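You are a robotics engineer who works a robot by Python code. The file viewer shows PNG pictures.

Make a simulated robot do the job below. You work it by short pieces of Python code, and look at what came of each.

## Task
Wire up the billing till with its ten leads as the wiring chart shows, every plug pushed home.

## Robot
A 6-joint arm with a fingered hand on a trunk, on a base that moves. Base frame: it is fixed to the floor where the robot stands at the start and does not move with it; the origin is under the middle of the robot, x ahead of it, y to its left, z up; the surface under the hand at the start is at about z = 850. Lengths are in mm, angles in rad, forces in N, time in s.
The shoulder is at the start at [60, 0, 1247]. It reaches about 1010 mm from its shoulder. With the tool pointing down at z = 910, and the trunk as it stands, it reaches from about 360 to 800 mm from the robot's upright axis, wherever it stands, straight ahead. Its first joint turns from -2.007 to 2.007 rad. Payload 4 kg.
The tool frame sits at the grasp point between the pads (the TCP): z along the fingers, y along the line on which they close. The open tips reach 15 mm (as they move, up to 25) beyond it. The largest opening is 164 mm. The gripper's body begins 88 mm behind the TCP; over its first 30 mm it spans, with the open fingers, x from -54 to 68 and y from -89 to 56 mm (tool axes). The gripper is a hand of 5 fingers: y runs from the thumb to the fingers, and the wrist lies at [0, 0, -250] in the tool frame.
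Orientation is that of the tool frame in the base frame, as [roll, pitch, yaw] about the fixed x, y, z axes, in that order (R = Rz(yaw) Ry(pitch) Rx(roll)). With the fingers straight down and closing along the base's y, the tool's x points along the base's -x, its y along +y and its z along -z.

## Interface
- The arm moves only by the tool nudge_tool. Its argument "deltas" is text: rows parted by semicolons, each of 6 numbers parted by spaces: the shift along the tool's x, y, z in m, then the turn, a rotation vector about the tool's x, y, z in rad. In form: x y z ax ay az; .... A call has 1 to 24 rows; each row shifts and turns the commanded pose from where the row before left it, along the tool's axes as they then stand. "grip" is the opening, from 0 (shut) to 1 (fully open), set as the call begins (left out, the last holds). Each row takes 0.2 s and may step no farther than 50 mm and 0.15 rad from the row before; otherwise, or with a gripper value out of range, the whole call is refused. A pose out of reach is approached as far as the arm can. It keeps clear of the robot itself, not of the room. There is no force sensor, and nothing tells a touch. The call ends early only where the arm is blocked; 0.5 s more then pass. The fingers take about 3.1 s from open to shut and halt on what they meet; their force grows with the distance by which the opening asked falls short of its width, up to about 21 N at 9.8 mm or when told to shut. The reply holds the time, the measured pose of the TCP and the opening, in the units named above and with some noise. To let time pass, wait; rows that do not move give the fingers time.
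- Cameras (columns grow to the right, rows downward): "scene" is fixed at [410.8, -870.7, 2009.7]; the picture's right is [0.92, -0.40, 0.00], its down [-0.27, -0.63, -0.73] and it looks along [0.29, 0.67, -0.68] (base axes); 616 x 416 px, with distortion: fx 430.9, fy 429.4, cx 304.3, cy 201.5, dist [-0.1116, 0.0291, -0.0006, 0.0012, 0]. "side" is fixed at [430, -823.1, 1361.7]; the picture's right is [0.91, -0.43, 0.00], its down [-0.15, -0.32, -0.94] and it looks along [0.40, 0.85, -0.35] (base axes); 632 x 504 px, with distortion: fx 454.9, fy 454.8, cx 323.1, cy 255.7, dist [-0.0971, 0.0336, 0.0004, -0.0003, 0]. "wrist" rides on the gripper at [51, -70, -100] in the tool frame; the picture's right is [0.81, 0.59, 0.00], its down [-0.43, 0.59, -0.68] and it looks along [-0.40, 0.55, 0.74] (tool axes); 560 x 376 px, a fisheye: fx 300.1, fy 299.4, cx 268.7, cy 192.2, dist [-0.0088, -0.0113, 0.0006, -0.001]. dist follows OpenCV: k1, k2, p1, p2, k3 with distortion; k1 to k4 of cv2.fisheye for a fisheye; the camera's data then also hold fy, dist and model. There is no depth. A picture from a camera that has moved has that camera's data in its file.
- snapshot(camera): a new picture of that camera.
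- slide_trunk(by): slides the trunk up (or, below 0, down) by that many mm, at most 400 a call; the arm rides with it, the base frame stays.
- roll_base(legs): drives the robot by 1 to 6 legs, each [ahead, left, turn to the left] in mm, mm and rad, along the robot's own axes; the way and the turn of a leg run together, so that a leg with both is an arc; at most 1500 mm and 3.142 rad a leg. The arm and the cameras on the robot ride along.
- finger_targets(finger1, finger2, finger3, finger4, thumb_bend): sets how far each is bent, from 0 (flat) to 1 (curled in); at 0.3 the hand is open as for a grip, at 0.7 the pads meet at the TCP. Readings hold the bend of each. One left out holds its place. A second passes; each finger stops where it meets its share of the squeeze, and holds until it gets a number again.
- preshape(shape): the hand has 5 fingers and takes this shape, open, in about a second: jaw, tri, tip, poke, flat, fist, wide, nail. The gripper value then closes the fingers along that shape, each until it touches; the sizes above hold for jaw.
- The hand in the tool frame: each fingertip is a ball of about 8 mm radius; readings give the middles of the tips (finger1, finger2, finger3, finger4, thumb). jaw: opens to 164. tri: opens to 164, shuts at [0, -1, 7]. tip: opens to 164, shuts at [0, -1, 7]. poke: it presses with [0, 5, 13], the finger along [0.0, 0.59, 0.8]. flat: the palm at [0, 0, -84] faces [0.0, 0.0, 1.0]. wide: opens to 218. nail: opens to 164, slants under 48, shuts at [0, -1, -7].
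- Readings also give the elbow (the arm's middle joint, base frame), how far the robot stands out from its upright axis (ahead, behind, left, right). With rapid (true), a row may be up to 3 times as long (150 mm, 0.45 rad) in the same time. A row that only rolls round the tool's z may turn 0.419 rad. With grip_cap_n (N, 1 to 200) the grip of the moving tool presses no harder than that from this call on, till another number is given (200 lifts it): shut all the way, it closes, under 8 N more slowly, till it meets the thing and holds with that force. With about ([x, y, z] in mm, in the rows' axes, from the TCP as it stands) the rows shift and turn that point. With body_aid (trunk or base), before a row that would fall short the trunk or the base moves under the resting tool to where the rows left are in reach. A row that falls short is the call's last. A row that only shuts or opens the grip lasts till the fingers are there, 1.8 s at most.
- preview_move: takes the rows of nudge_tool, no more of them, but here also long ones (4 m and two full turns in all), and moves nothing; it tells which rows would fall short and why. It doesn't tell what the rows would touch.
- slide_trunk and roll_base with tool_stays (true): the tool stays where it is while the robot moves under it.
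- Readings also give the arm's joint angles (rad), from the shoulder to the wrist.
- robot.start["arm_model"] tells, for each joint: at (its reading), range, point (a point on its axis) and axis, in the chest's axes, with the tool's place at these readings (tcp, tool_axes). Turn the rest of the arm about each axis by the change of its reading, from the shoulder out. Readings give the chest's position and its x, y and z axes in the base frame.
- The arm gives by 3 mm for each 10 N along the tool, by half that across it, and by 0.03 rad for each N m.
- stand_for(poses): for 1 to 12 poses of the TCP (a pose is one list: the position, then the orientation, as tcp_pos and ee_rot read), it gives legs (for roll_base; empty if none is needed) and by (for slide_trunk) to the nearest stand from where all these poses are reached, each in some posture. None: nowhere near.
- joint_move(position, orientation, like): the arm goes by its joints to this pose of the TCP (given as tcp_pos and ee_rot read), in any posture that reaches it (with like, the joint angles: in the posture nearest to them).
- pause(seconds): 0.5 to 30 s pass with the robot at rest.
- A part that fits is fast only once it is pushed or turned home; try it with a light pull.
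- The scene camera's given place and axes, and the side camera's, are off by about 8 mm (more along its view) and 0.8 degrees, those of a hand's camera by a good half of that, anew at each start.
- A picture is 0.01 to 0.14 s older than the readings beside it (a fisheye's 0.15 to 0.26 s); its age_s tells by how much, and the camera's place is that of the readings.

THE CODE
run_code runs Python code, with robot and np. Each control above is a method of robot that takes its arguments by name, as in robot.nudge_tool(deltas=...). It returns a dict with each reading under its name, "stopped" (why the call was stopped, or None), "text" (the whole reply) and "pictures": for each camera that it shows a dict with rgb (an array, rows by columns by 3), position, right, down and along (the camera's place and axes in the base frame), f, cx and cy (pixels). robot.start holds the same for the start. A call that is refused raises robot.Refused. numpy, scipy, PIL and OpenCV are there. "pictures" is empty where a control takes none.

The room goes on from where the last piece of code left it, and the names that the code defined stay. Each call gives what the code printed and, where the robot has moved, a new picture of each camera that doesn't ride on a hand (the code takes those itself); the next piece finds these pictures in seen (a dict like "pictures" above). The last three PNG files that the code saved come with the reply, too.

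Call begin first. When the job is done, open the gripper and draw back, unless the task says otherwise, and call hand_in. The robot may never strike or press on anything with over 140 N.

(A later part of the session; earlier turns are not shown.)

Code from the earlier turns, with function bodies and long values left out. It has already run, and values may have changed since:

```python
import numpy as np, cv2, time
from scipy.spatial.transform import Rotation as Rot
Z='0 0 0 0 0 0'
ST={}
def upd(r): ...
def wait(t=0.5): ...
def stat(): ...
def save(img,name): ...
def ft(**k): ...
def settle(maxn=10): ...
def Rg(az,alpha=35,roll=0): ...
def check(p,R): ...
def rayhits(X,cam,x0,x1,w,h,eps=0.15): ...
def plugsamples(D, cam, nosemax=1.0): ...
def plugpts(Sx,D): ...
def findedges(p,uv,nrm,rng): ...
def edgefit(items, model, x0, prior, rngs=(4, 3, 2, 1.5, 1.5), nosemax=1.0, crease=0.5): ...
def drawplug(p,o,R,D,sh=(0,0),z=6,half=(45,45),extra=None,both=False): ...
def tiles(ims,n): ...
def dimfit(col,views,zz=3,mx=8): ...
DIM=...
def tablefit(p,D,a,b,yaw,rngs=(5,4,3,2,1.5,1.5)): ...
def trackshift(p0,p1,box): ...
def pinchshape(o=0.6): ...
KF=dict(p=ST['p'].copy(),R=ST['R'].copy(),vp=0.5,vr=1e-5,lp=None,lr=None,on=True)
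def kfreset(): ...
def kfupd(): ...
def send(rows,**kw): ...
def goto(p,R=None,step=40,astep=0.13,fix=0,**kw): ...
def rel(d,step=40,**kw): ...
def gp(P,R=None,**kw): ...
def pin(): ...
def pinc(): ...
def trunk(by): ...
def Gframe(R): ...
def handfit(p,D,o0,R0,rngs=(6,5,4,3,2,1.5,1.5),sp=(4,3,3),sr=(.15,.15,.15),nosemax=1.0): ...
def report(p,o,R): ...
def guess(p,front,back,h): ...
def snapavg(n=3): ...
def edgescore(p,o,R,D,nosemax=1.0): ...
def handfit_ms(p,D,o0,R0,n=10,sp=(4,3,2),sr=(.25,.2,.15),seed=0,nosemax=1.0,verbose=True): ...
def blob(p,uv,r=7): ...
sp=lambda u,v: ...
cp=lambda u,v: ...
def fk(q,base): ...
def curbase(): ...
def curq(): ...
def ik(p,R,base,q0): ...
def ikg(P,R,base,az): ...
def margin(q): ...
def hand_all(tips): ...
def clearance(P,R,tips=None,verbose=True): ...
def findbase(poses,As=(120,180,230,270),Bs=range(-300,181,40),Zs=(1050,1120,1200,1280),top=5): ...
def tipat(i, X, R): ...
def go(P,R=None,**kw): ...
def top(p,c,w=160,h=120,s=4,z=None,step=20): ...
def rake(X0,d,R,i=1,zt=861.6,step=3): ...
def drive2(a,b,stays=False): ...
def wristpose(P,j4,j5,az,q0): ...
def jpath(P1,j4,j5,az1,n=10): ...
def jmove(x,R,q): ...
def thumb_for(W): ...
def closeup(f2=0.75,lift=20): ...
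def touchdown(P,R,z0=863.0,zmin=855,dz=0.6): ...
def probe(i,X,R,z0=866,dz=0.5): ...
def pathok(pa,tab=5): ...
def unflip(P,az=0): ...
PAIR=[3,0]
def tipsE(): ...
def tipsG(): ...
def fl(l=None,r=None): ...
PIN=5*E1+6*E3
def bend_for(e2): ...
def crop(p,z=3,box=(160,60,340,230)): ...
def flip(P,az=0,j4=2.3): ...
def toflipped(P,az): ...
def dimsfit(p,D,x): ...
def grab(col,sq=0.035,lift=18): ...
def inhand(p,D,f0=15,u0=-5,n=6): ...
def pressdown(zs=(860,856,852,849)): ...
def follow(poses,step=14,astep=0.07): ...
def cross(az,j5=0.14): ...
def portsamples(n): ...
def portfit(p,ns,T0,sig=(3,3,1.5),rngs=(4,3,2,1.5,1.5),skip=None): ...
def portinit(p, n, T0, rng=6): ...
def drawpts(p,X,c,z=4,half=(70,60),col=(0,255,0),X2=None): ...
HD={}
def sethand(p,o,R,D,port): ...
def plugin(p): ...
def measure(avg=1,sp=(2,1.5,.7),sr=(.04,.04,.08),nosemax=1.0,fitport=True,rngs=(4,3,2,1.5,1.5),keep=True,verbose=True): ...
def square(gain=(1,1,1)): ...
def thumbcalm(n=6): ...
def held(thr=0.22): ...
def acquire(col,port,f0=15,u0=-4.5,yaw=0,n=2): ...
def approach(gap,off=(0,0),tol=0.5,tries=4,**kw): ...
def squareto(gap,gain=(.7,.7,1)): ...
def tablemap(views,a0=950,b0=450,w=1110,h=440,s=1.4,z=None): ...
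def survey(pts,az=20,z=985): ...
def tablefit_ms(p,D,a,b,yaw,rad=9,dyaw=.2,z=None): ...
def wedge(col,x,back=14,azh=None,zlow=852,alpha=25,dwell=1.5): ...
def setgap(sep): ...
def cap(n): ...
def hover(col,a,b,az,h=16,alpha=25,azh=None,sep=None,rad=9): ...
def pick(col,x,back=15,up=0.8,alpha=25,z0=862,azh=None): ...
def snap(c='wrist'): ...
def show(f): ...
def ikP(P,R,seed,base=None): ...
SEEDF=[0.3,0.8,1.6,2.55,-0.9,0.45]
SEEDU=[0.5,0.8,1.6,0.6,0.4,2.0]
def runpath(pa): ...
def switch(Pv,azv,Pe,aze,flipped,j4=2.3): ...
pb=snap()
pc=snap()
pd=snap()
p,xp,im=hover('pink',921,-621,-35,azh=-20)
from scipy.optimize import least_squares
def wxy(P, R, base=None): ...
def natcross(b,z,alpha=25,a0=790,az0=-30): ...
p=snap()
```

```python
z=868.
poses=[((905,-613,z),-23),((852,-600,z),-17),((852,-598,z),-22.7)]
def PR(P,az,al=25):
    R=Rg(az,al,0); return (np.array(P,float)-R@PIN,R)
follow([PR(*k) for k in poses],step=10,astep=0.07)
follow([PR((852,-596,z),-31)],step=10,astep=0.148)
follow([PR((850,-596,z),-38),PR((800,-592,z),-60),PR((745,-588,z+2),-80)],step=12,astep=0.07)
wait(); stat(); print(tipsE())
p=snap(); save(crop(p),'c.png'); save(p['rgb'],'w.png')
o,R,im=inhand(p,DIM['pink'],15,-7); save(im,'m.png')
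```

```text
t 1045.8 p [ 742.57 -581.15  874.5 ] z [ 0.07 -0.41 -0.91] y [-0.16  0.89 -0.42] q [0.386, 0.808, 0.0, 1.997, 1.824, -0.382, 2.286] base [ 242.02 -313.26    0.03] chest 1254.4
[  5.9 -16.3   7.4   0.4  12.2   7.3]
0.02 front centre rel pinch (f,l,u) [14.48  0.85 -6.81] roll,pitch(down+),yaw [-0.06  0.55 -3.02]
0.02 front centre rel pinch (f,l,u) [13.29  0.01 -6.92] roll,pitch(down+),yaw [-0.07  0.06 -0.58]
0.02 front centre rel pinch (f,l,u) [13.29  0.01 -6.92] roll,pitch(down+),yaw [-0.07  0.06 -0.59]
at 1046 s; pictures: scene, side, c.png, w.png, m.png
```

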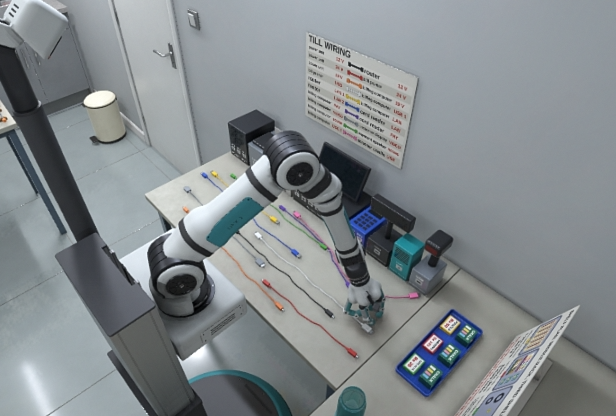

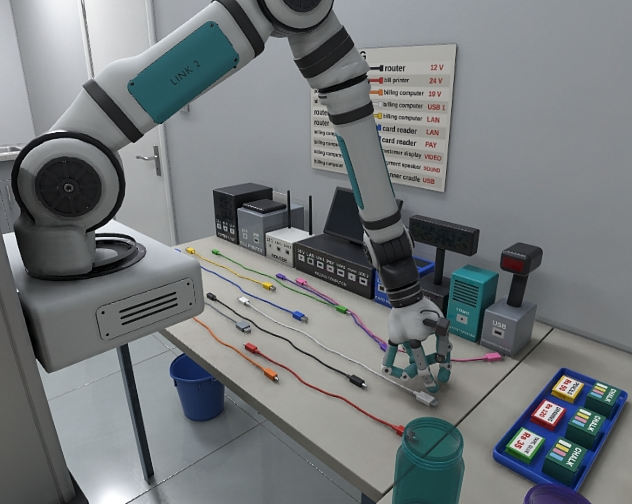

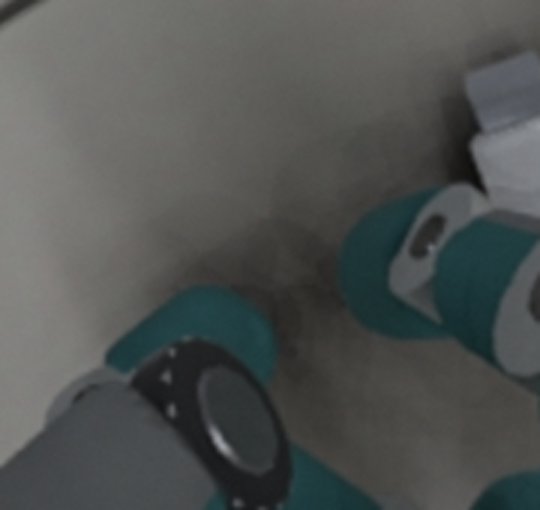

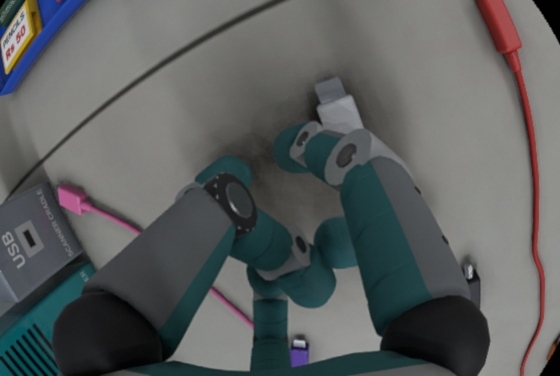

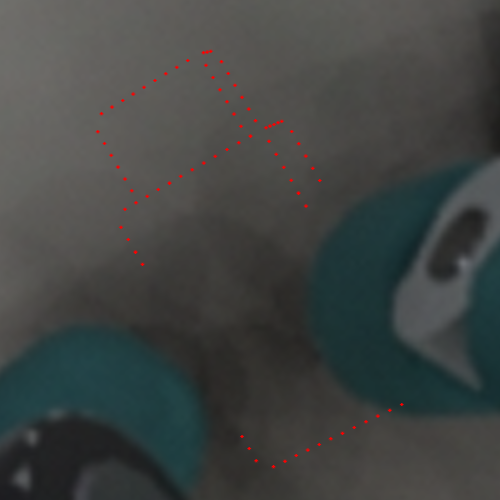

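```python
go(pinc()+[0,0,15]); setgap(36)
def tipsW():
    return np.array([ST['p']+ST['R']@np.array(ST['r']['fingertips'][i]) for i in PAIR])
def probe(P,R,z0=864,dz=0.5,zmin=855):
    # lower until each fingertip reading changes
    t=np.array([np.array(ST['r']['fingertips'][i])-PIN for i in PAIR])@R.T
    off=t[:,2].min()
    go(np.array([P[0],P[1],z0-off+6]),R,fix=1); 
    gp(np.array([P[0],P[1],z0-off]),R,step=4); wait()
    f0=np.array([ST['r']['fingertips'][i] for i in PAIR]); got=[None,None]
    z=z0
    while z>zmin and None in got:
        rel([0,0,-dz]); z-=dz; wait()
        f=np.array([ST['r']['fingertips'][i] for i in PAIR])
        W=ST['p']+f0@ST['R'].T
        for k in (0,1):
            if got[k] is None and np.abs(f[k]-f0[k]).max()>0.3: got[k]=round(float(W[k,2]),1)
        if got.count(None)==1 and z<min(g for g in got if g)-2: break
    rel([0,0,10],step=8); wait()
    return got
for al in (25,12,0,-10):
    R=Rg(-80,al,0); print(al,clearance(np.array([770,-590,864.]),R),ikP((770,-590,864),R,SEEDF))
for al in (25,12,0):
    setgap(40); setgap(34)
    print(al,probe((770,-590),Rg(-80,al,0)),curq())
```

```text
gap 0.649 [  6.6 -19.    7.5   7.1  20.1   7.6]
clear [(108.6, 'sc', 'f4'), (109.6, 'spk', 'f4'), (133.3, 'dbase', 'f3')] table f1,f2,f3,f4,th,cam [  2.9   9.5   9.2   2.8  25.5 125.2]
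25 108.6 [ 0.38  0.86  1.9   1.93 -0.4   2.18]
clear [(106.8, 'sc', 'f4'), (109.6, 'spk', 'f4'), (133.0, 'schead', 'palm')] table f1,f2,f3,f4,th,cam [  2.4  20.2  19.9   2.4  31.7 118.3]
12 106.8 [ 0.47  0.86  1.82  2.67 -0.38  1.38]
clear [(105.1, 'sc', 'f4'), (110.4, 'spk', 'f4'), (129.2, 'schead', 'palm')] table f1,f2,f3,f4,th,cam [  1.9  29.2  28.9   2.   36.1 106.2]
0 105.1 [ 0.55  0.89  1.71  3.14 -0.54  0.87]
clear [(103.8, 'sc', 'f4'), (111.5, 'spk', 'f4'), (121.1, 'schead', 'wrist')] table f1,f2,f3,f4,th,cam [ 1.6 35.9 35.6  1.7 38.7 92.3]
-10 103.8 [ 0.61  0.95  1.59  3.33 -0.73  0.66]
gap 0.64 [  6.9 -19.9   7.5   7.6  19.7   7.4]
gap 0.654 [  6.  -16.6   6.8   6.2  18.1   7.2]
25 [860.5, 859.2] [ 0.37  0.84  1.91  1.96 -0.41  2.17]
gap 0.64 [  5.9 -20.    5.6   6.4  19.    7. ]
gap 0.654 [  5.3 -17.3   6.4   6.   17.    6.5]
12 [859.4, 859.4] [ 0.46  0.83  1.84  2.67 -0.39  1.38]
gap 0.64 [  5.9 -19.8   6.1   6.1  19.4   7.3]
gap 0.654 [  6.1 -17.7   7.    6.2  17.6   7.1]
would fall short: row 1 (row 1: joint 4 at its end (1 is at the shoulder); short by 2.0 mm and 0.14 rad; another posture of the arm reaches the last pose; with body_aid the robot looks for a place from which the rows are in reach)
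fingertips at the last pose, as now bent (base frame): [[906.0, -311.0, 870.0], [894.0, -286.0, 909.0], [922.0, -270.0, 909.0], [937.0, -294.0, 871.0], [905.0, -273.0, 918.0]]
Traceback (most recent call last):
  File "code111", line 25, in <module>
    print(al,probe((770,-590),Rg(-80,al,0)),curq())
             ~~~~~^^^^^^^^^^^^^^^^^^^^^^^^^
  File "code111", line 8, in probe
    go(np.array([P[0],P[1],z0-off+6]),R,fix=1);
    ~~^^^^^^^^^^^^^^^^^^^^^^^^^^^^^^^^^^^^^^^^
  File "code39", line 6, in go
    if not check(np.array(P,float)-R@PIN,R): raise RuntimeError('reach')
                                             ^^^^^^^^^^^^^^^^^^^^^^^^^^^
RuntimeError: reach
at 1089 s; pictures: scene, side
```

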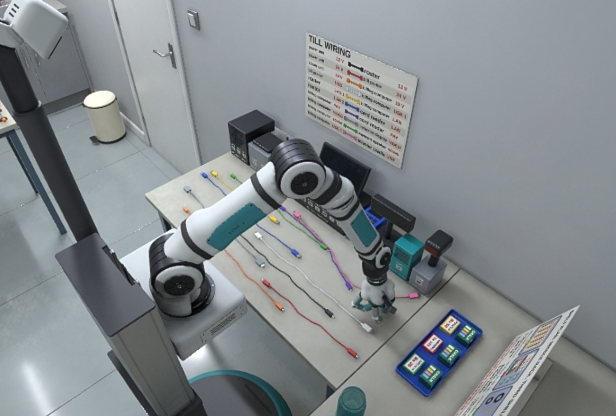

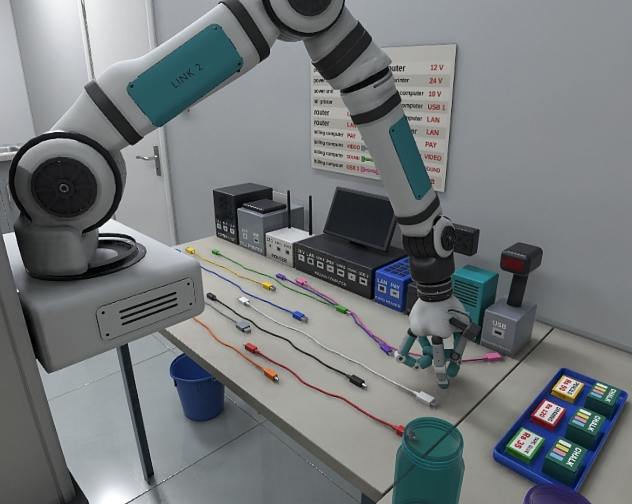

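```python
go(np.array([770,-560,960.]),Rg(-80,20,0))
def FT(): 
    r=ST['r']; print(np.array(r['fingertips']).round(0).tolist(), {k:r[k] for k in r if 'bend' in k or 'open' in k or 'finger' in k and k!='fingertips'})
print(ST['r'].keys())
upd(robot.preshape(shape='nail')); wait(); FT()
ims=[]
for g in (0.4,0.29,0.16,0.08):
    upd(robot.nudge_tool(deltas=Z+';'+Z,grip=g)); wait(1); FT(); ims.append(snap()['rgb'])
save(tiles(ims,2),'m.png')
```

```text
dict_keys(['stopped', 'text', 'time', 'tcp_pos', 'ee_rot', 'grip_width', 'shape', 'bend', 'fingertips', 'joint angles', 'elbow', "joints allow a turn about the tool's z of", 'trunk travel left (down, up)', 'robot x, y, heading', 'stands out', 'chest position', 'chest axes', 'pictures'])
[[109.0, -35.0, -8.0], [52.0, 73.0, 6.0], [-53.0, 74.0, 6.0], [-112.0, -36.0, -10.0], [-0.0, -90.0, 5.0]] {'bend': [0.05, 0.3, 0.3, 0.0, 0.31]}
[[110.0, -35.0, -8.0], [24.0, 32.0, 3.0], [-24.0, 33.0, 4.0], [-112.0, -36.0, -10.0], [0.0, -41.0, 2.0]] {'bend': [0.05, 0.55, 0.55, 0.0, 0.5]}
[[108.0, -34.0, -7.0], [19.0, 24.0, -8.0], [-19.0, 26.0, -8.0], [-113.0, -37.0, -10.0], [0.0, -31.0, -8.0]] {'bend': [0.06, 0.63, 0.63, 0.0, 0.52]}
[[111.0, -36.0, -10.0], [12.0, 17.0, -7.0], [-12.0, 18.0, -7.0], [-110.0, -36.0, -9.0], [-0.0, -22.0, -7.0]] {'bend': [0.0, 0.7, 0.7, 0.0, 0.57]}
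[[114.0, -37.0, -11.0], [9.0, 11.0, -8.0], [-8.0, 10.0, -8.0], [-112.0, -37.0, -12.0], [0.0, -15.0, -7.0]] {'bend': [0.0, 0.73, 0.73, 0.0, 0.61]}
at 1103 s; pictures: scene, side, m.png
```

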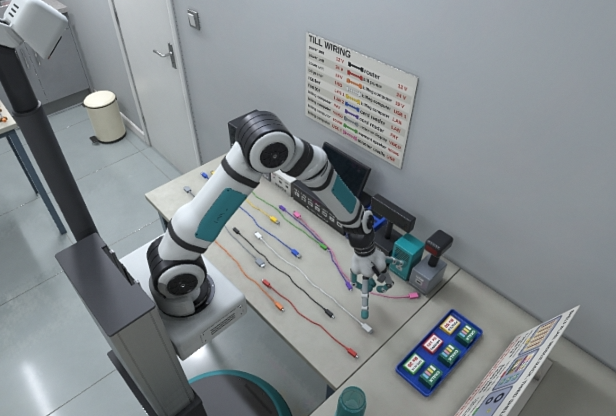

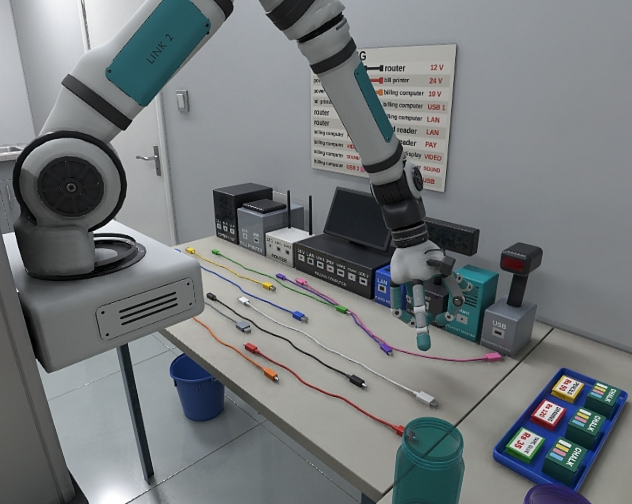

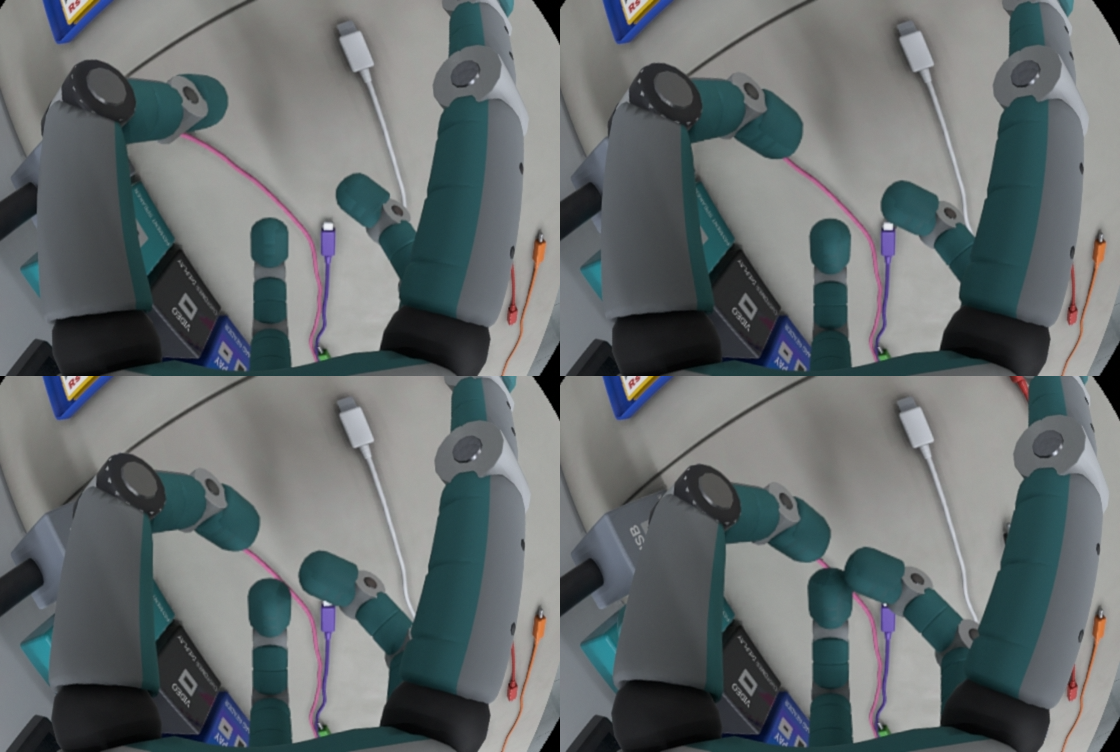

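```python
def setup():
    upd(robot.preshape(shape='jaw')); wait()
    upd(robot.preshape(shape='poke')); wait()
    ft(thumb_bend=1.0); wait(1)
    fl(0.5,0.5); wait(1); FT()
setup()
setgap(40); FT()
def natural(b,z,toflip,Pend,azend,alpha=25):
    Pc,azc,_=natcross(b,z,alpha)
    s=1 if toflip else -1
    follow([PR(Pc,azc+s*11,alpha),PR(Pc,azc+s*4.2,alpha)],step=25,astep=0.09)
    follow([PR(Pc,azc-s*4.2,alpha)],astep=0.148)
    follow([PR(Pc,azc-s*11,alpha),PR(Pend,azend,alpha)],step=25,astep=0.09)
    wait(); stat()
go(np.array([800,-595,900.]),Rg(-55,25,0))
natural(-595,900,False,(880,-605,895),-18)
```

```text
[[22.0, -7.0, -21.0], [15.0, 22.0, -31.0], [-16.0, 22.0, -33.0], [-22.0, -8.0, -22.0], [-0.0, 28.0, -40.0]] {'bend': [0.73, 0.75, 0.75, 0.73, 1.0]}
gap 0.64 [  2.   -6.5  -9.6   1.7   7.  -10.2]
[[7.0, -2.0, -10.0], [15.0, 22.0, -31.0], [-16.0, 22.0, -33.0], [-6.0, -2.0, -10.0], [-0.0, 28.0, -40.0]] {'bend': [0.76, 0.75, 0.75, 0.76, 1.0]}
t 1119.4 p [ 874.39 -602.85  899.3 ] z [ 0.4  -0.13 -0.91] y [-0.86  0.28 -0.42] q [0.515, 0.864, 0.0, 1.74, 0.606, 0.129, 2.382] base [ 242.02 -313.26    0.03] chest 1254.1
at 1119 s; pictures: scene, side
```

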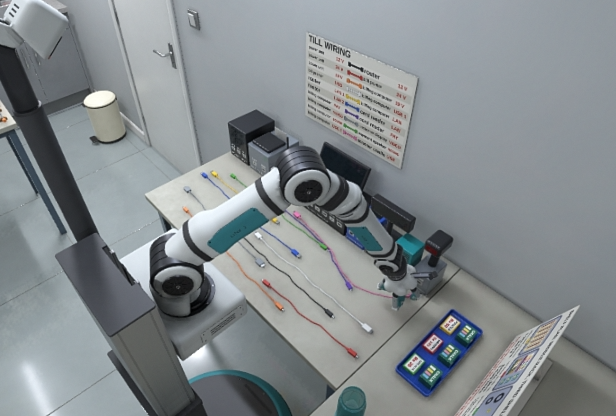

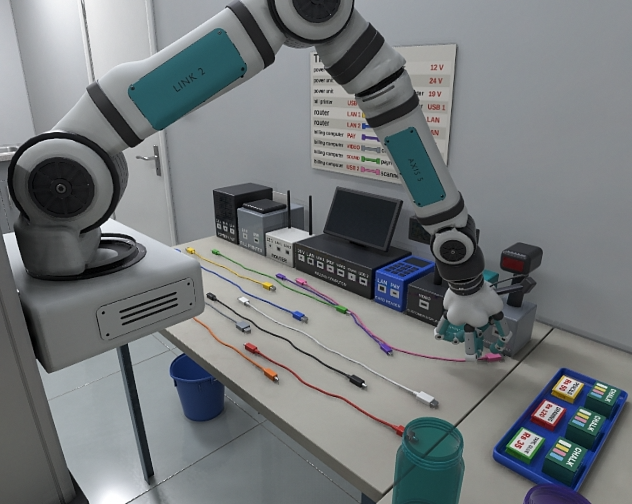

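```python
go(np.array([850,-590,935.]),Rg(-10,25,0))
def F14(tag=''):
    r=ST['r']; f=np.array(r['fingertips']); print(tag,'t%.1f'%r['time'],f[3].round(1),f[0].round(1),r['bend'][3],r['bend'][0])
upd(robot.preshape(shape='poke')); wait(); FT()
ft(thumb_bend=1.0); wait(1); FT()
ft(finger4=0.5); F14('f4 .5'); wait(); F14(); wait(); F14()
ft(finger1=0.5); F14('f1 .5'); wait(); F14(); wait(); F14()
for v in (0.64,0.7,0.73,0.76,0.8,0.85):
    ft(finger4=v); wait(); F14(v)
ft(finger4=0.64); wait(1); ft(finger1=0.64); wait(1); F14('both .64')
fl(1.0,1.0); F14('1.0'); wait(); F14(); wait(); F14(); wait(1); F14()
fl(0.64,0.64); wait(); F14('.64')
fl(0.72,0.72); F14('.72'); wait(); F14(); wait(); F14(); wait(1); F14()
fl(0.64,0.64); wait(); F14('.64')
```

```text
[[25.0, -8.0, -32.0], [15.0, 22.0, -31.0], [-16.0, 22.0, -33.0], [-25.0, -8.0, -32.0], [-0.0, 0.0, 7.0]] {'bend': [0.76, 0.75, 0.75, 0.76, 0.8]}
[[25.0, -8.0, -32.0], [15.0, 22.0, -31.0], [-16.0, 22.0, -33.0], [-25.0, -8.0, -32.0], [-0.0, 28.0, -34.0]] {'bend': [0.76, 0.75, 0.75, 0.76, 1.0]}
f4 .5 t1125.1 [-21.3  -6.8 -26.3] [ 24.6  -8.5 -31.7] 0.76 0.76
 t1125.6 [-21.6  -7.3 -22.6] [ 24.6  -8.5 -31.7] 0.74 0.76
 t1126.1 [-23.2  -6.4 -20. ] [ 24.6  -8.5 -31.7] 0.73 0.76
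f1 .5 t1127.4 [-26.   -9.3 -13. ] [ 20.8  -7.1 -26.9] 0.67 0.76
 t1127.9 [-28.3  -8.5  -9.2] [ 21.8  -6.8 -23.8] 0.65 0.74
 t1128.4 [-31.4  -9.9  -7.2] [ 23.   -9.6 -21.7] 0.62 0.72
0.64 t1130.2 [-17.8  -5.5  -0.6] [ 27.9  -9.2 -10.9] 0.68 0.65
0.7 t1132.0 [-2.3 -0.9  0.8] [ 36.8 -12.1   0. ] 0.74 0.56
0.73 t1133.8 [-2.6 -1.8  2.4] [ 45.1 -14.9   6. ] 0.73 0.5
0.76 t1135.5 [ 2.2  0.4 -2. ] [ 45.1 -14.9   6. ] 0.76 0.5
0.8 t1137.0 [ 8.   2.6 -9.2] [ 45.1 -14.9   6. ] 0.8 0.5
0.85 t1138.6 [ 12.7   3.6 -17.7] [ 45.1 -14.9   6. ] 0.85 0.5
both .64 t1143.1 [-18.5  -5.8   6.6] [24.1 -7.3  7.8] 0.64 0.61
1.0 t1144.4 [-4.8  0.8 -1.6] [ 6.9 -1.4 -1.7] 0.74 0.73
 t1144.9 [-5.9 -0.2 -2.7] [ 6.9 -1.4 -1.7] 0.74 0.73
 t1145.4 [-5.9 -0.2 -2.7] [ 6.9 -1.4 -1.7] 0.74 0.73
 t1146.4 [-5.9 -0.2 -2.7] [ 6.9 -1.4 -1.7] 0.74 0.73
.64 t1148.1 [-19.6  -6.1   7.6] [19.7 -5.6  5.9] 0.64 0.64
.72 t1149.4 [-8.6 -2.7  6.2] [ 9.1 -2.7  6.6] 0.7 0.69
 t1149.9 [-7.1 -2.3  5.3] [ 6.4 -1.6  5.3] 0.71 0.71
 t1150.4 [-7.1 -2.3  5.3] [ 6.4 -1.3  4.2] 0.71 0.71
 t1151.4 [-7.1 -2.3  5.3] [ 6.4 -1.3  4.2] 0.71 0.71
.64 t1153.1 [-19.1  -6.3   7. ] [19.4 -5.4  6.9] 0.64 0.64
at 1153 s; pictures: scene, side
```

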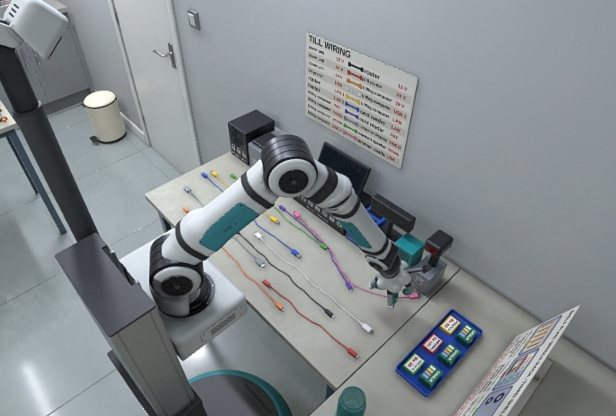

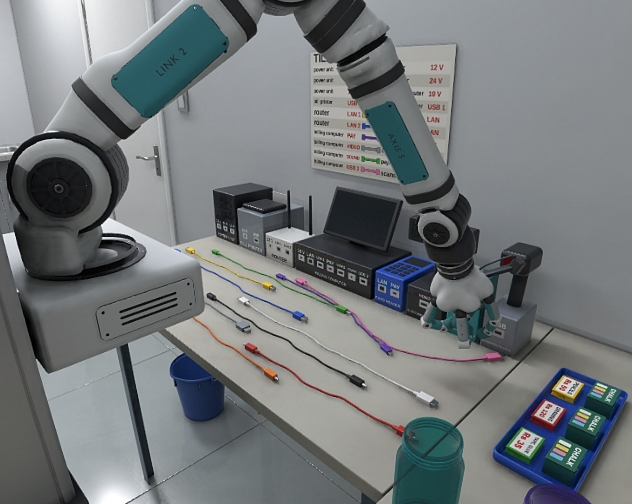

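```python
FT()
go(np.array([880,-605,895.]),Rg(-18,25,0))
p,xp,im=hover('pink',921,-622,-33,azh=-20)
r=pick('pink',xp,back=16,up=0.5,azh=-23)
cap(4); fl(0.70,0.70); settle(); F14('light'); pa=snap()
cap(14); fl(1.0,1.0); F14('curl'); settle(); F14('curl'); pb=snap()
rel([0,0,7],step=4); wait(); F14('lift'); pc=snap()
save(tiles([crop(q,2) for q in (pa,pb,pc)],3),'c.png')
o,R,im=inhand(pc,DIM['pink'],15,-5); save(im,'m.png'); print(pin())
```

```text
[[19.0, -5.0, 7.0], [15.0, 22.0, -31.0], [-16.0, 22.0, -33.0], [-19.0, -6.0, 7.0], [0.0, 28.0, -42.0]] {'bend': [0.64, 0.75, 0.75, 0.64, 1.0]}
gap 0.647 [  6.2 -20.    7.6   5.7  19.    7. ]
plug [ 918.53 -618.45] -34.903971190369525 score 0.31
touch at 861.5 read 860.9 [-0.9  0.9 -0.6  0.   0.   0. ]
[  6.1 -19.3   5.7   5.7  19.    7. ]
front centre rel pinch (f,l,u) [15.74 -2.13 -5.88] roll,pitch(down+),yaw [ -0.12  -0.01 -11.92]
light t1166.8 [-15.8  -5.2   7.4] [16.8 -5.2  6.8] 0.66 0.65
curl t1168.1 [-14.2  -4.7   6.1] [14.9 -4.2  7.6] 0.67 0.66
curl t1169.1 [-14.2  -4.7   6.1] [14.9 -4.2  7.6] 0.67 0.66
lift t1170.6 [-14.2  -4.7   6.1] [14.9 -4.2  7.6] 0.67 0.66
0.40 front centre rel pinch (f,l,u) [13.51 -1.15 -4.76] roll,pitch(down+),yaw [-2.17  0.13 -9.55]
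0.40 front centre rel pinch (f,l,u) [13.51 -1.15 -4.76] roll,pitch(down+),yaw [-2.21  0.11 -9.53]
0.40 front centre rel pinch (f,l,u) [13.51 -1.19 -4.59] roll,pitch(down+),yaw [-1.37 -0.19 -9.49]
[ 905.91 -611.03  868.98]
at 1171 s; pictures: scene, side, c.png, m.png
```

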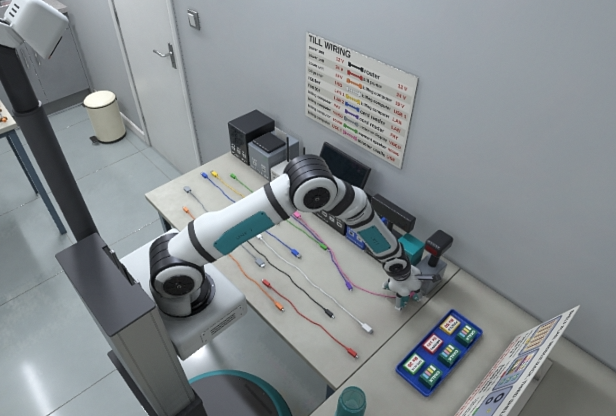

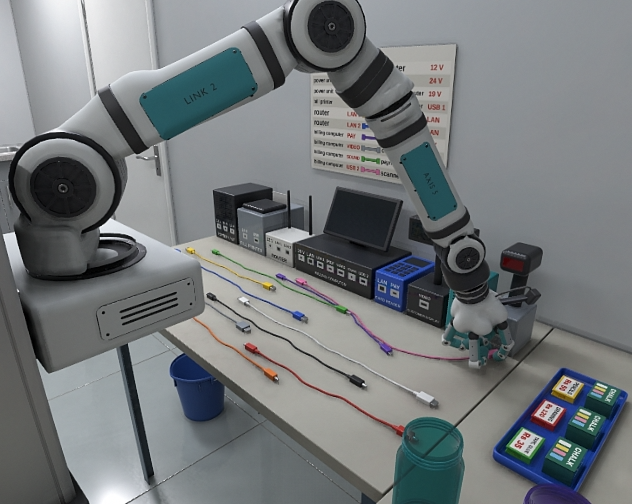

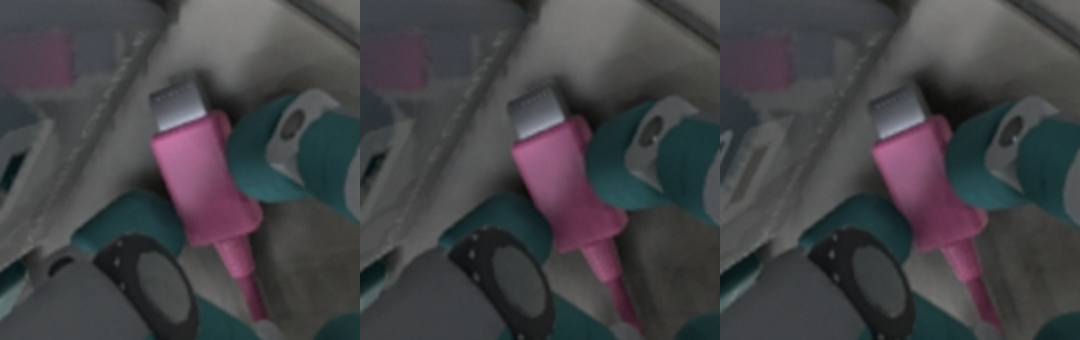

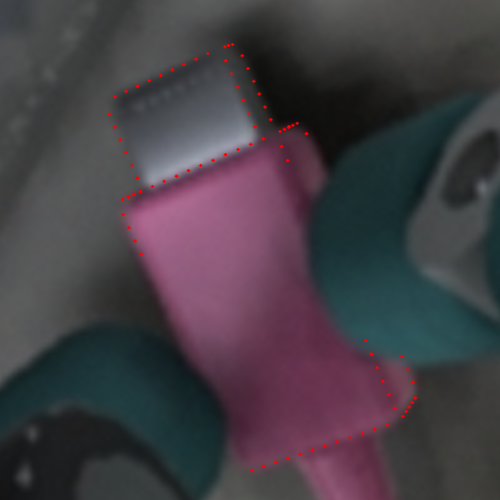

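```python
def hfit(p,D,o=None,R=None):
    pass
ims=[]
sethand(pc,o,R,DIM['pink'],'scUSB')
def track(tag='',avg=1):
    p=snap(); o0,R0=plugin(p)
    o,R=handfit_ms(p,HD['D'],o0,R0,n=1,sp=(2,1.5,1.5),sr=(0.06,0.06,0.08))[:2]
    sethand(p,o,R,HD['D'],HD['port']); ims.append(crop(p,2)); F14(tag); return p
for k in range(3):
    wait(5); track(k)
cap(20); fl(1.0,1.0); settle(); track('cap20')
for k in range(2):
    wait(5); track(k)
save(tiles(ims,3),'c.png')
```

```text
0.42 front centre rel pinch (f,l,u) [13.62 -1.17 -4.62] roll,pitch(down+),yaw [-2.34  0.29 -9.79]
0 t1175.6 [-14.2  -4.7   6.1] [14.9 -4.2  7.6] 0.67 0.66
0.41 front centre rel pinch (f,l,u) [13.59 -1.15 -4.65] roll,pitch(down+),yaw [-2.44 -0.   -9.47]
1 t1180.6 [-14.2  -4.7   6.1] [14.9 -4.2  7.6] 0.67 0.66
0.42 front centre rel pinch (f,l,u) [13.63 -1.21 -4.42] roll,pitch(down+),yaw [-2.19 -0.27 -9.61]
2 t1185.6 [-14.2  -4.7   6.1] [14.9 -4.2  7.6] 0.67 0.66
0.39 front centre rel pinch (f,l,u) [12.16 -0.48 -4.89] roll,pitch(down+),yaw [-3.22  0.15 -6.68]
cap20 t1187.9 [-14.3  -2.4   6.1] [15.4 -3.4  5.5] 0.68 0.67
0.41 front centre rel pinch (f,l,u) [12.14 -0.37 -5.12] roll,pitch(down+),yaw [-3.49  0.78 -6.3 ]
0 t1192.9 [-14.3  -2.4   6.1] [15.4 -3.4  5.5] 0.68 0.67
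0.40 front centre rel pinch (f,l,u) [12.12 -0.32 -5.28] roll,pitch(down+),yaw [-3.77  1.14 -6.25]
1 t1197.9 [-14.3  -2.4   6.1] [15.4 -3.4  5.5] 0.68 0.67
at 1198 s; pictures: scene, side, c.png
```

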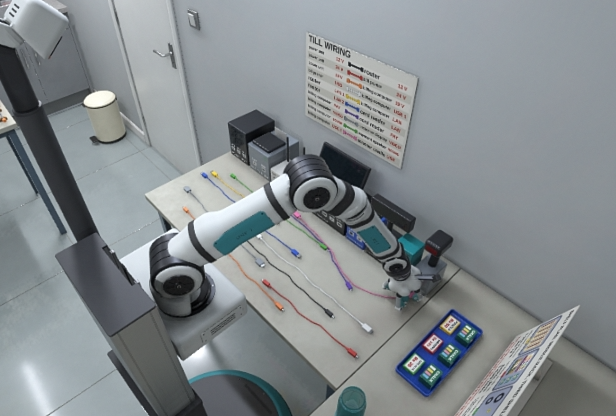

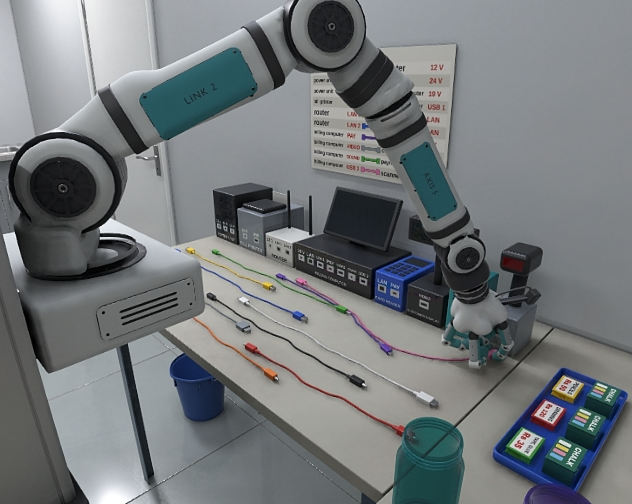

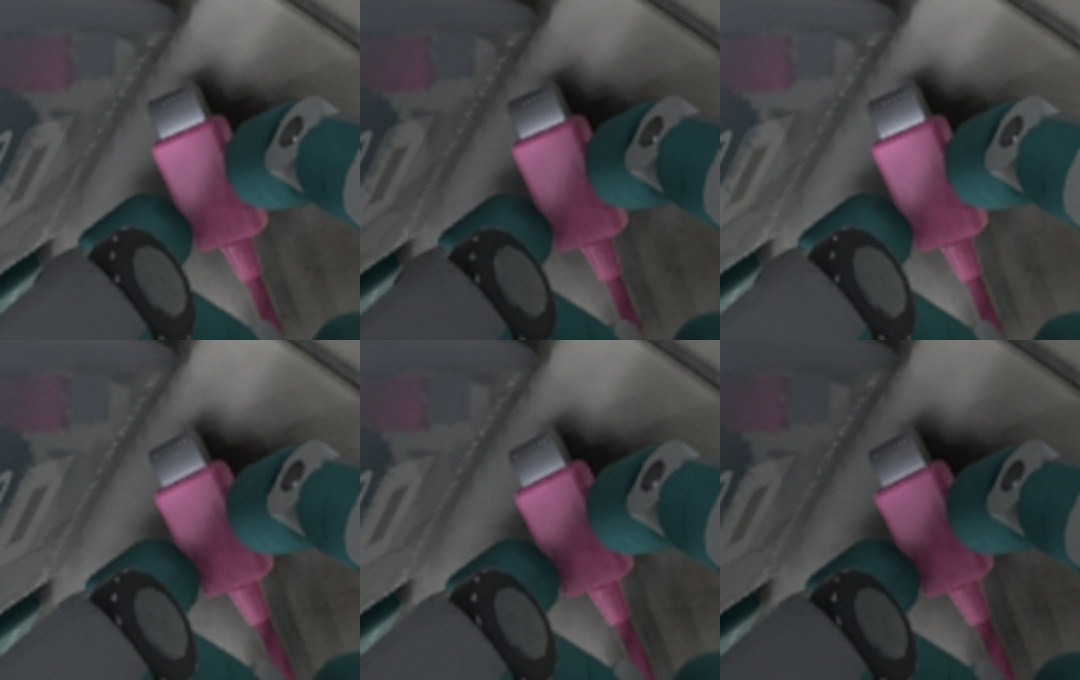

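```python
P=pinc()
go(np.array([P[0]-4,P[1]+2,885.]),Rg(-18,25,0),step=6,astep=0.05)
go(np.array([897.,-601,900]),Rg(5,25,0),step=6,astep=0.05)
wait(); ims=[]
p=track('up')
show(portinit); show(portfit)
T=portinit(p,'scUSB',np.array([-2.,1.,-0.3])); print(T)
HD['T']=np.array(T[0] if isinstance(T,tuple) else T)
measure(); save(HD['im'],'m.png'); stat()
```

```text
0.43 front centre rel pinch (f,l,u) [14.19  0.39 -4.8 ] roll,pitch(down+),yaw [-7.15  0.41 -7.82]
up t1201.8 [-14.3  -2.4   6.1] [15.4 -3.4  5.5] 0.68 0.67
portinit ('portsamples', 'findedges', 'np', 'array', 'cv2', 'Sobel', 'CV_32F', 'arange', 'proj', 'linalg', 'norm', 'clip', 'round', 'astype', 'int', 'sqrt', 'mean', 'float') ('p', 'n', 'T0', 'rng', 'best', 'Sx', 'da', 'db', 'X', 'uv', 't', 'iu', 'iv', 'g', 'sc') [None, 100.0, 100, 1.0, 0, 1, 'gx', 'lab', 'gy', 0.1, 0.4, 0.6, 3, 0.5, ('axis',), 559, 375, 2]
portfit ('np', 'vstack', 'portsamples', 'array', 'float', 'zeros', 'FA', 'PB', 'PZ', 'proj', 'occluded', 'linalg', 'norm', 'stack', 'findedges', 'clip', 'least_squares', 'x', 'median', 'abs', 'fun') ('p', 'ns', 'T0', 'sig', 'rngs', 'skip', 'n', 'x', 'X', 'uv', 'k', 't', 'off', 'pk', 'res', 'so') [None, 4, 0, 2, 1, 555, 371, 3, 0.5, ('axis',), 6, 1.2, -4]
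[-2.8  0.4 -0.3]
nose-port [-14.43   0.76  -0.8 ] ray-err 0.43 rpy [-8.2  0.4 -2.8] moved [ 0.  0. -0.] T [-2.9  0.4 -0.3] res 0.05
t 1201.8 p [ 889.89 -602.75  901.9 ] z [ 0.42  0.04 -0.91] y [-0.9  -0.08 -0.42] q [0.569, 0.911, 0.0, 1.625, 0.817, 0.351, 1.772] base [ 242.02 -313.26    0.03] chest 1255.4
at 1202 s; pictures: scene, side, m.png
```

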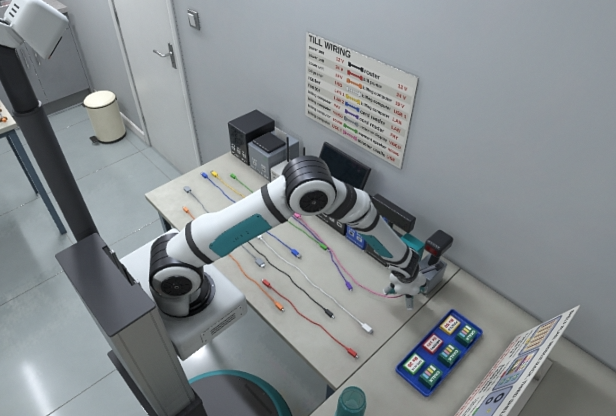

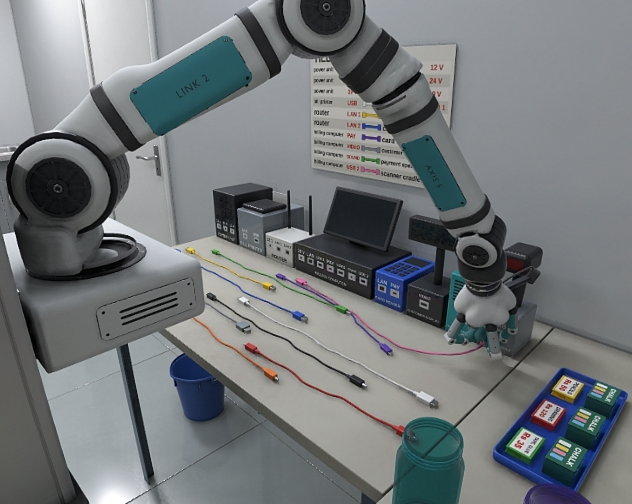

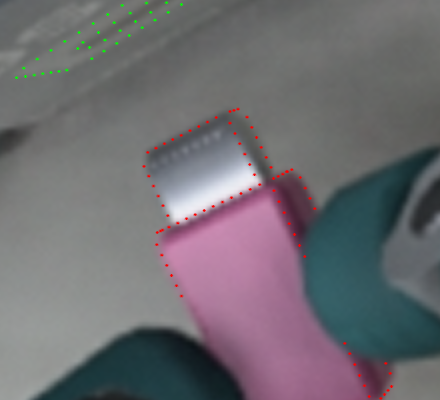

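```python
ims=[]
squareto(8); ims.append(HD['im']); F14()
squareto(5); ims.append(HD['im']); F14()
approach(3); ims.append(HD['im']); F14(); stat()
save(tiles(ims,3),'m.png')
```

```text
nose-port [-9.1  -0.23  0.16] ray-err -0.16 rpy [-2.7  0.4  0.1] moved [ 0.  -0.   0.1] T [-2.8  0.9 -0.3] res 0.12
 t1203.7 [-14.3  -2.4   6.1] [15.4 -3.4  5.5] 0.68 0.67
nose-port [-3.41  0.71 -0.01] ray-err 0.70 rpy [-1.3 -0.4 -0.2] moved [ 0.  -0.   0.1] T [-3.8 -0.3 -0.3] res 0.07
 t1204.9 [-14.3  -2.4   6.1] [15.4 -3.4  5.5] 0.68 0.67
nose-port [-2.14  0.51 -0.15] ray-err 0.45 rpy [-1.6 -0.1 -0. ] moved [ 0.1 -0.   0.1] T [-4.1  0.  -0.3] res 0.11
 t1205.8 [-14.3  -2.4   6.1] [15.4 -3.4  5.5] 0.68 0.67
t 1205.8 p [ 899.34 -603.3   902.2 ] z [ 0.43  0.17 -0.89] y [-0.89 -0.06 -0.45] q [0.616, 0.97, 0.0, 1.517, 0.86, 0.531, 1.721] base [ 242.02 -313.26    0.03] chest 1254.7
at 1206 s; pictures: scene, side, m.png
```

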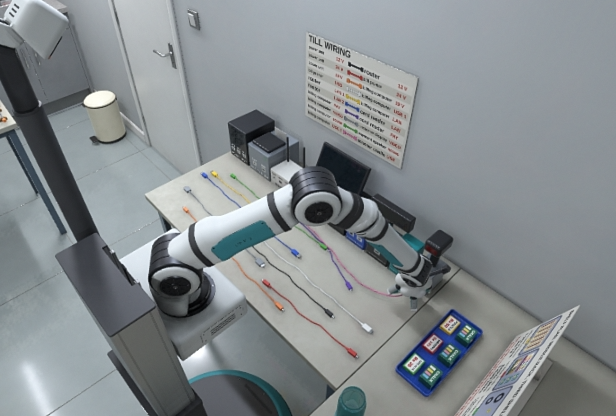

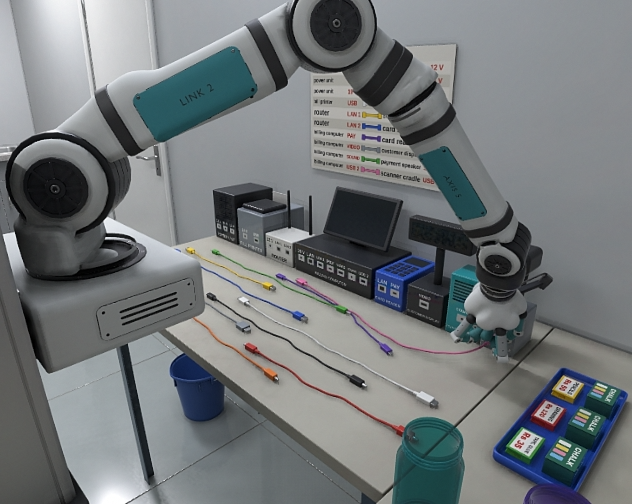

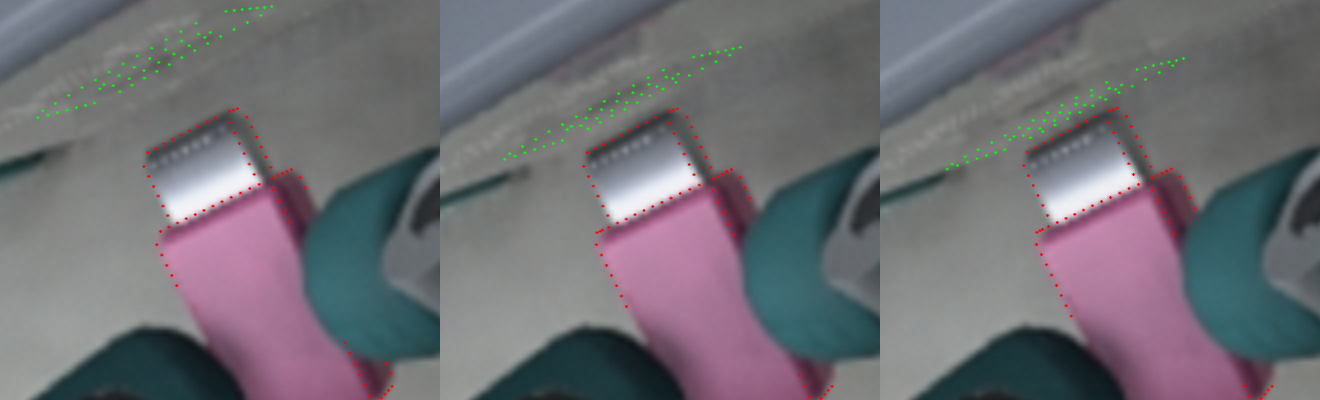

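```python
def enh(p,box=(190,55,300,150),z=6,lo=None,hi=None):
    x0,y0,x1,y1=box
    im=p['rgb'][y0:y1,x0:x1].astype(np.float32)
    im=cv2.resize(im,None,fx=z,fy=z,interpolation=cv2.INTER_CUBIC)
    lo=np.percentile(im,2) if lo is None else lo; hi=np.percentile(im,75) if hi is None else hi
    return np.clip((im-lo)/(hi-lo)*200,0,255).astype(np.uint8)
HD['T']=np.array([-2.6,0.9,-0.3])
measure(avg=3,fitport=False); ims=[enh(HD['p'],z=4)]
e=HD['err']; rel([0,-e[1],-e[2]]); wait(); measure(fitport=False)
KF['on']=False
for k in range(7):
    rel([1,0,0]); wait(); measure(fitport=False); F14(); print('  lag',(pinc()-pin()).round(1))
    ims.append(enh(HD['p'],z=4))
    if HD['moved'][0]<-0.6: break
save(tiles(ims,4),'m.png')
```

```text
nose-port [-3.67 -0.33 -0.08] ray-err -0.36 rpy [-2.1  0.2  0.2] moved [-0. -0.  0.] T [-2.6  0.9 -0.3] res 0.00
nose-port [-3.68 -0.4   0.09] ray-err -0.36 rpy [-2.2 -1.  -0.4] moved [-0.  0. -0.] T [-2.6  0.9 -0.3] res 0.00
nose-port [-2.82  0.03  0.06] ray-err 0.06 rpy [-2.2 -0.   0.2] moved [-0.  0. -0.] T [-2.6  0.9 -0.3] res 0.00
 t1208.6 [-14.3  -2.4   6.1] [15.4 -3.4  5.5] 0.68 0.67
  lag [-0.5 -0.8 -1.2]
nose-port [-2.34 -0.6  -0.65] ray-err -0.86 rpy [-1.9 -0.6 -0.2] moved [-0.   0.1 -0.2] T [-2.6  0.9 -0.3] res 0.00
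 t1209.7 [-14.3  -2.4   6.1] [15.4 -3.4  5.5] 0.68 0.67
  lag [0.8 0.1 0.5]
nose-port [-2.04  0.24 -1.36] ray-err -0.32 rpy [-1.9 -0.4  0.2] moved [-0.1  0.1 -0.2] T [-2.6  0.9 -0.3] res 0.00
 t1210.9 [-14.3  -2.4   6.1] [15.4 -3.4  5.5] 0.68 0.67
  lag [-0.1 -0.8 -0. ]
nose-port [-1.83  1.37 -0.26] ray-err 1.26 rpy [-2.6  0.4  0.7] moved [-0.   0.1 -0.2] T [-2.6  0.9 -0.3] res 0.00
 t1211.9 [-14.3  -2.4   6.1] [15.4 -3.4  5.5] 0.68 0.67
  lag [ 0.1  0.7 -1. ]
nose-port [-0.25 -0.61  0.43] ray-err -0.43 rpy [-2.5 -0.1  0.6] moved [-0.2  0.1 -0.1] T [-2.6  0.9 -0.3] res 0.00
 t1212.8 [-14.3  -2.4   6.1] [15.4 -3.4  5.5] 0.68 0.67
  lag [0.8 0.2 1. ]
nose-port [ 0.36 -0.49 -0.31] ray-err -0.62 rpy [-2.3  0.9 -1.8] moved [-0.5 -0.8 -0.5] T [-2.6  0.9 -0.3] res 0.00
 t1213.6 [-14.3  -2.4   6.1] [14.5 -2.   6.2] 0.68 0.67
  lag [ 1.5 -1.4 -1.5]
nose-port [ 3.8  -0.68 -1.64] ray-err -1.35 rpy [-2.1  0.8 -0. ] moved [ 1.  -0.4 -0. ] T [-2.6  0.9 -0.3] res 0.00
 t1214.7 [-6.8 -3.1  2.2] [ 6.4 -0.7  2.4] 0.72 0.72
  lag [ 0.1  0.  -0.7]
at 1215 s; pictures: scene, side, m.png
```

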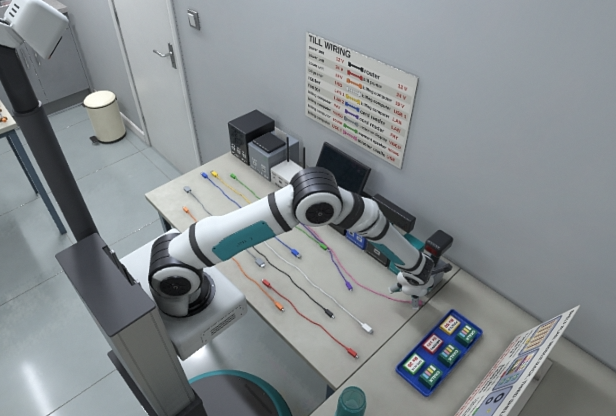

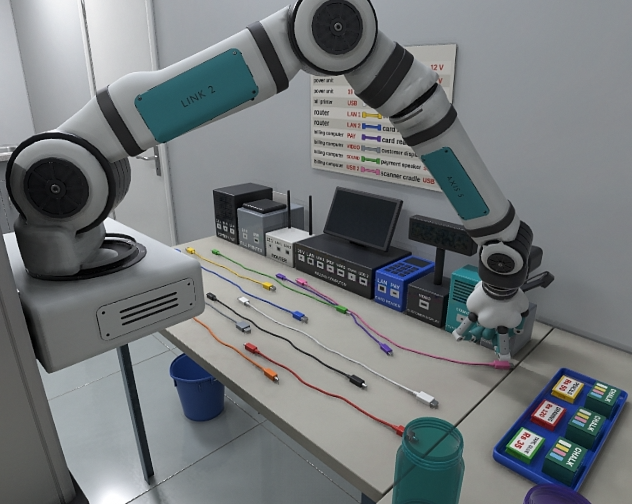

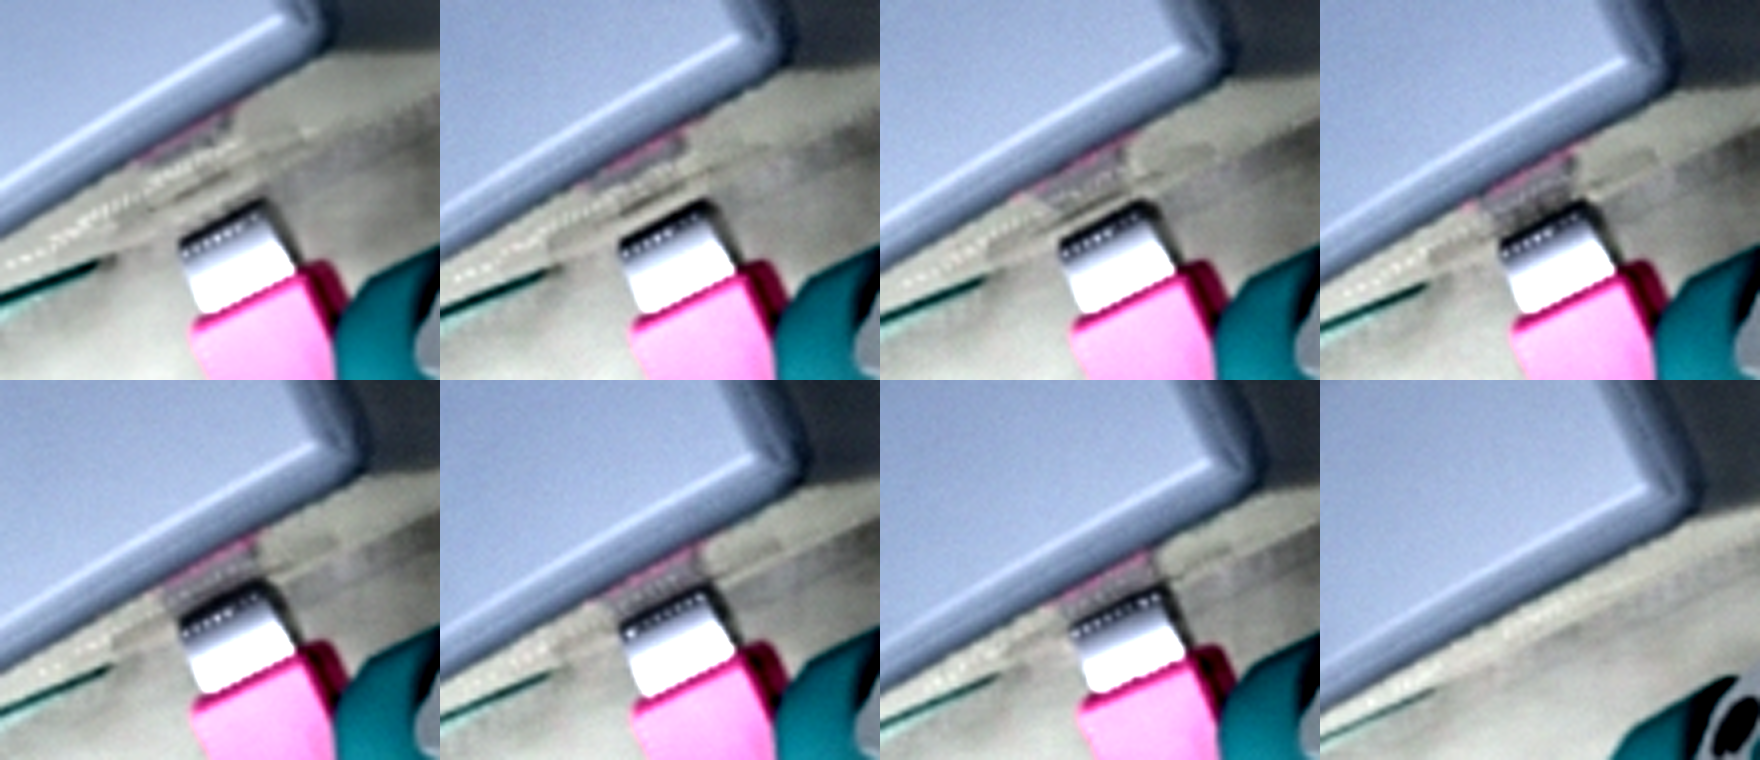

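```python
KF['on']=True
rel([-15,0,8],step=8); setgap(40)
go(np.array([865,-620,925.]),Rg(-12,25,0)); wait()
p=snap(); save(p['rgb'],'w.png'); save(top(p,(870,-630),200,200,3),'t.png'); stat(); F14()
```

```text
gap 0.64 [  7.  -19.1   6.9   6.6  19.7   6.4]
t 1220.1 p [ 857.4  -618.73  928.9 ] z [ 0.41 -0.08 -0.91] y [-0.89  0.18 -0.42] q [0.576, 0.794, 0.0, 1.77, 0.731, 0.22, 2.107] base [ 242.02 -313.26    0.03] chest 1254.9
 t1220.1 [-19.1  -7.    6.9] [19.7 -6.6  6.4] 0.64 0.64
at 1220 s; pictures: scene, side, w.png, t.png
```

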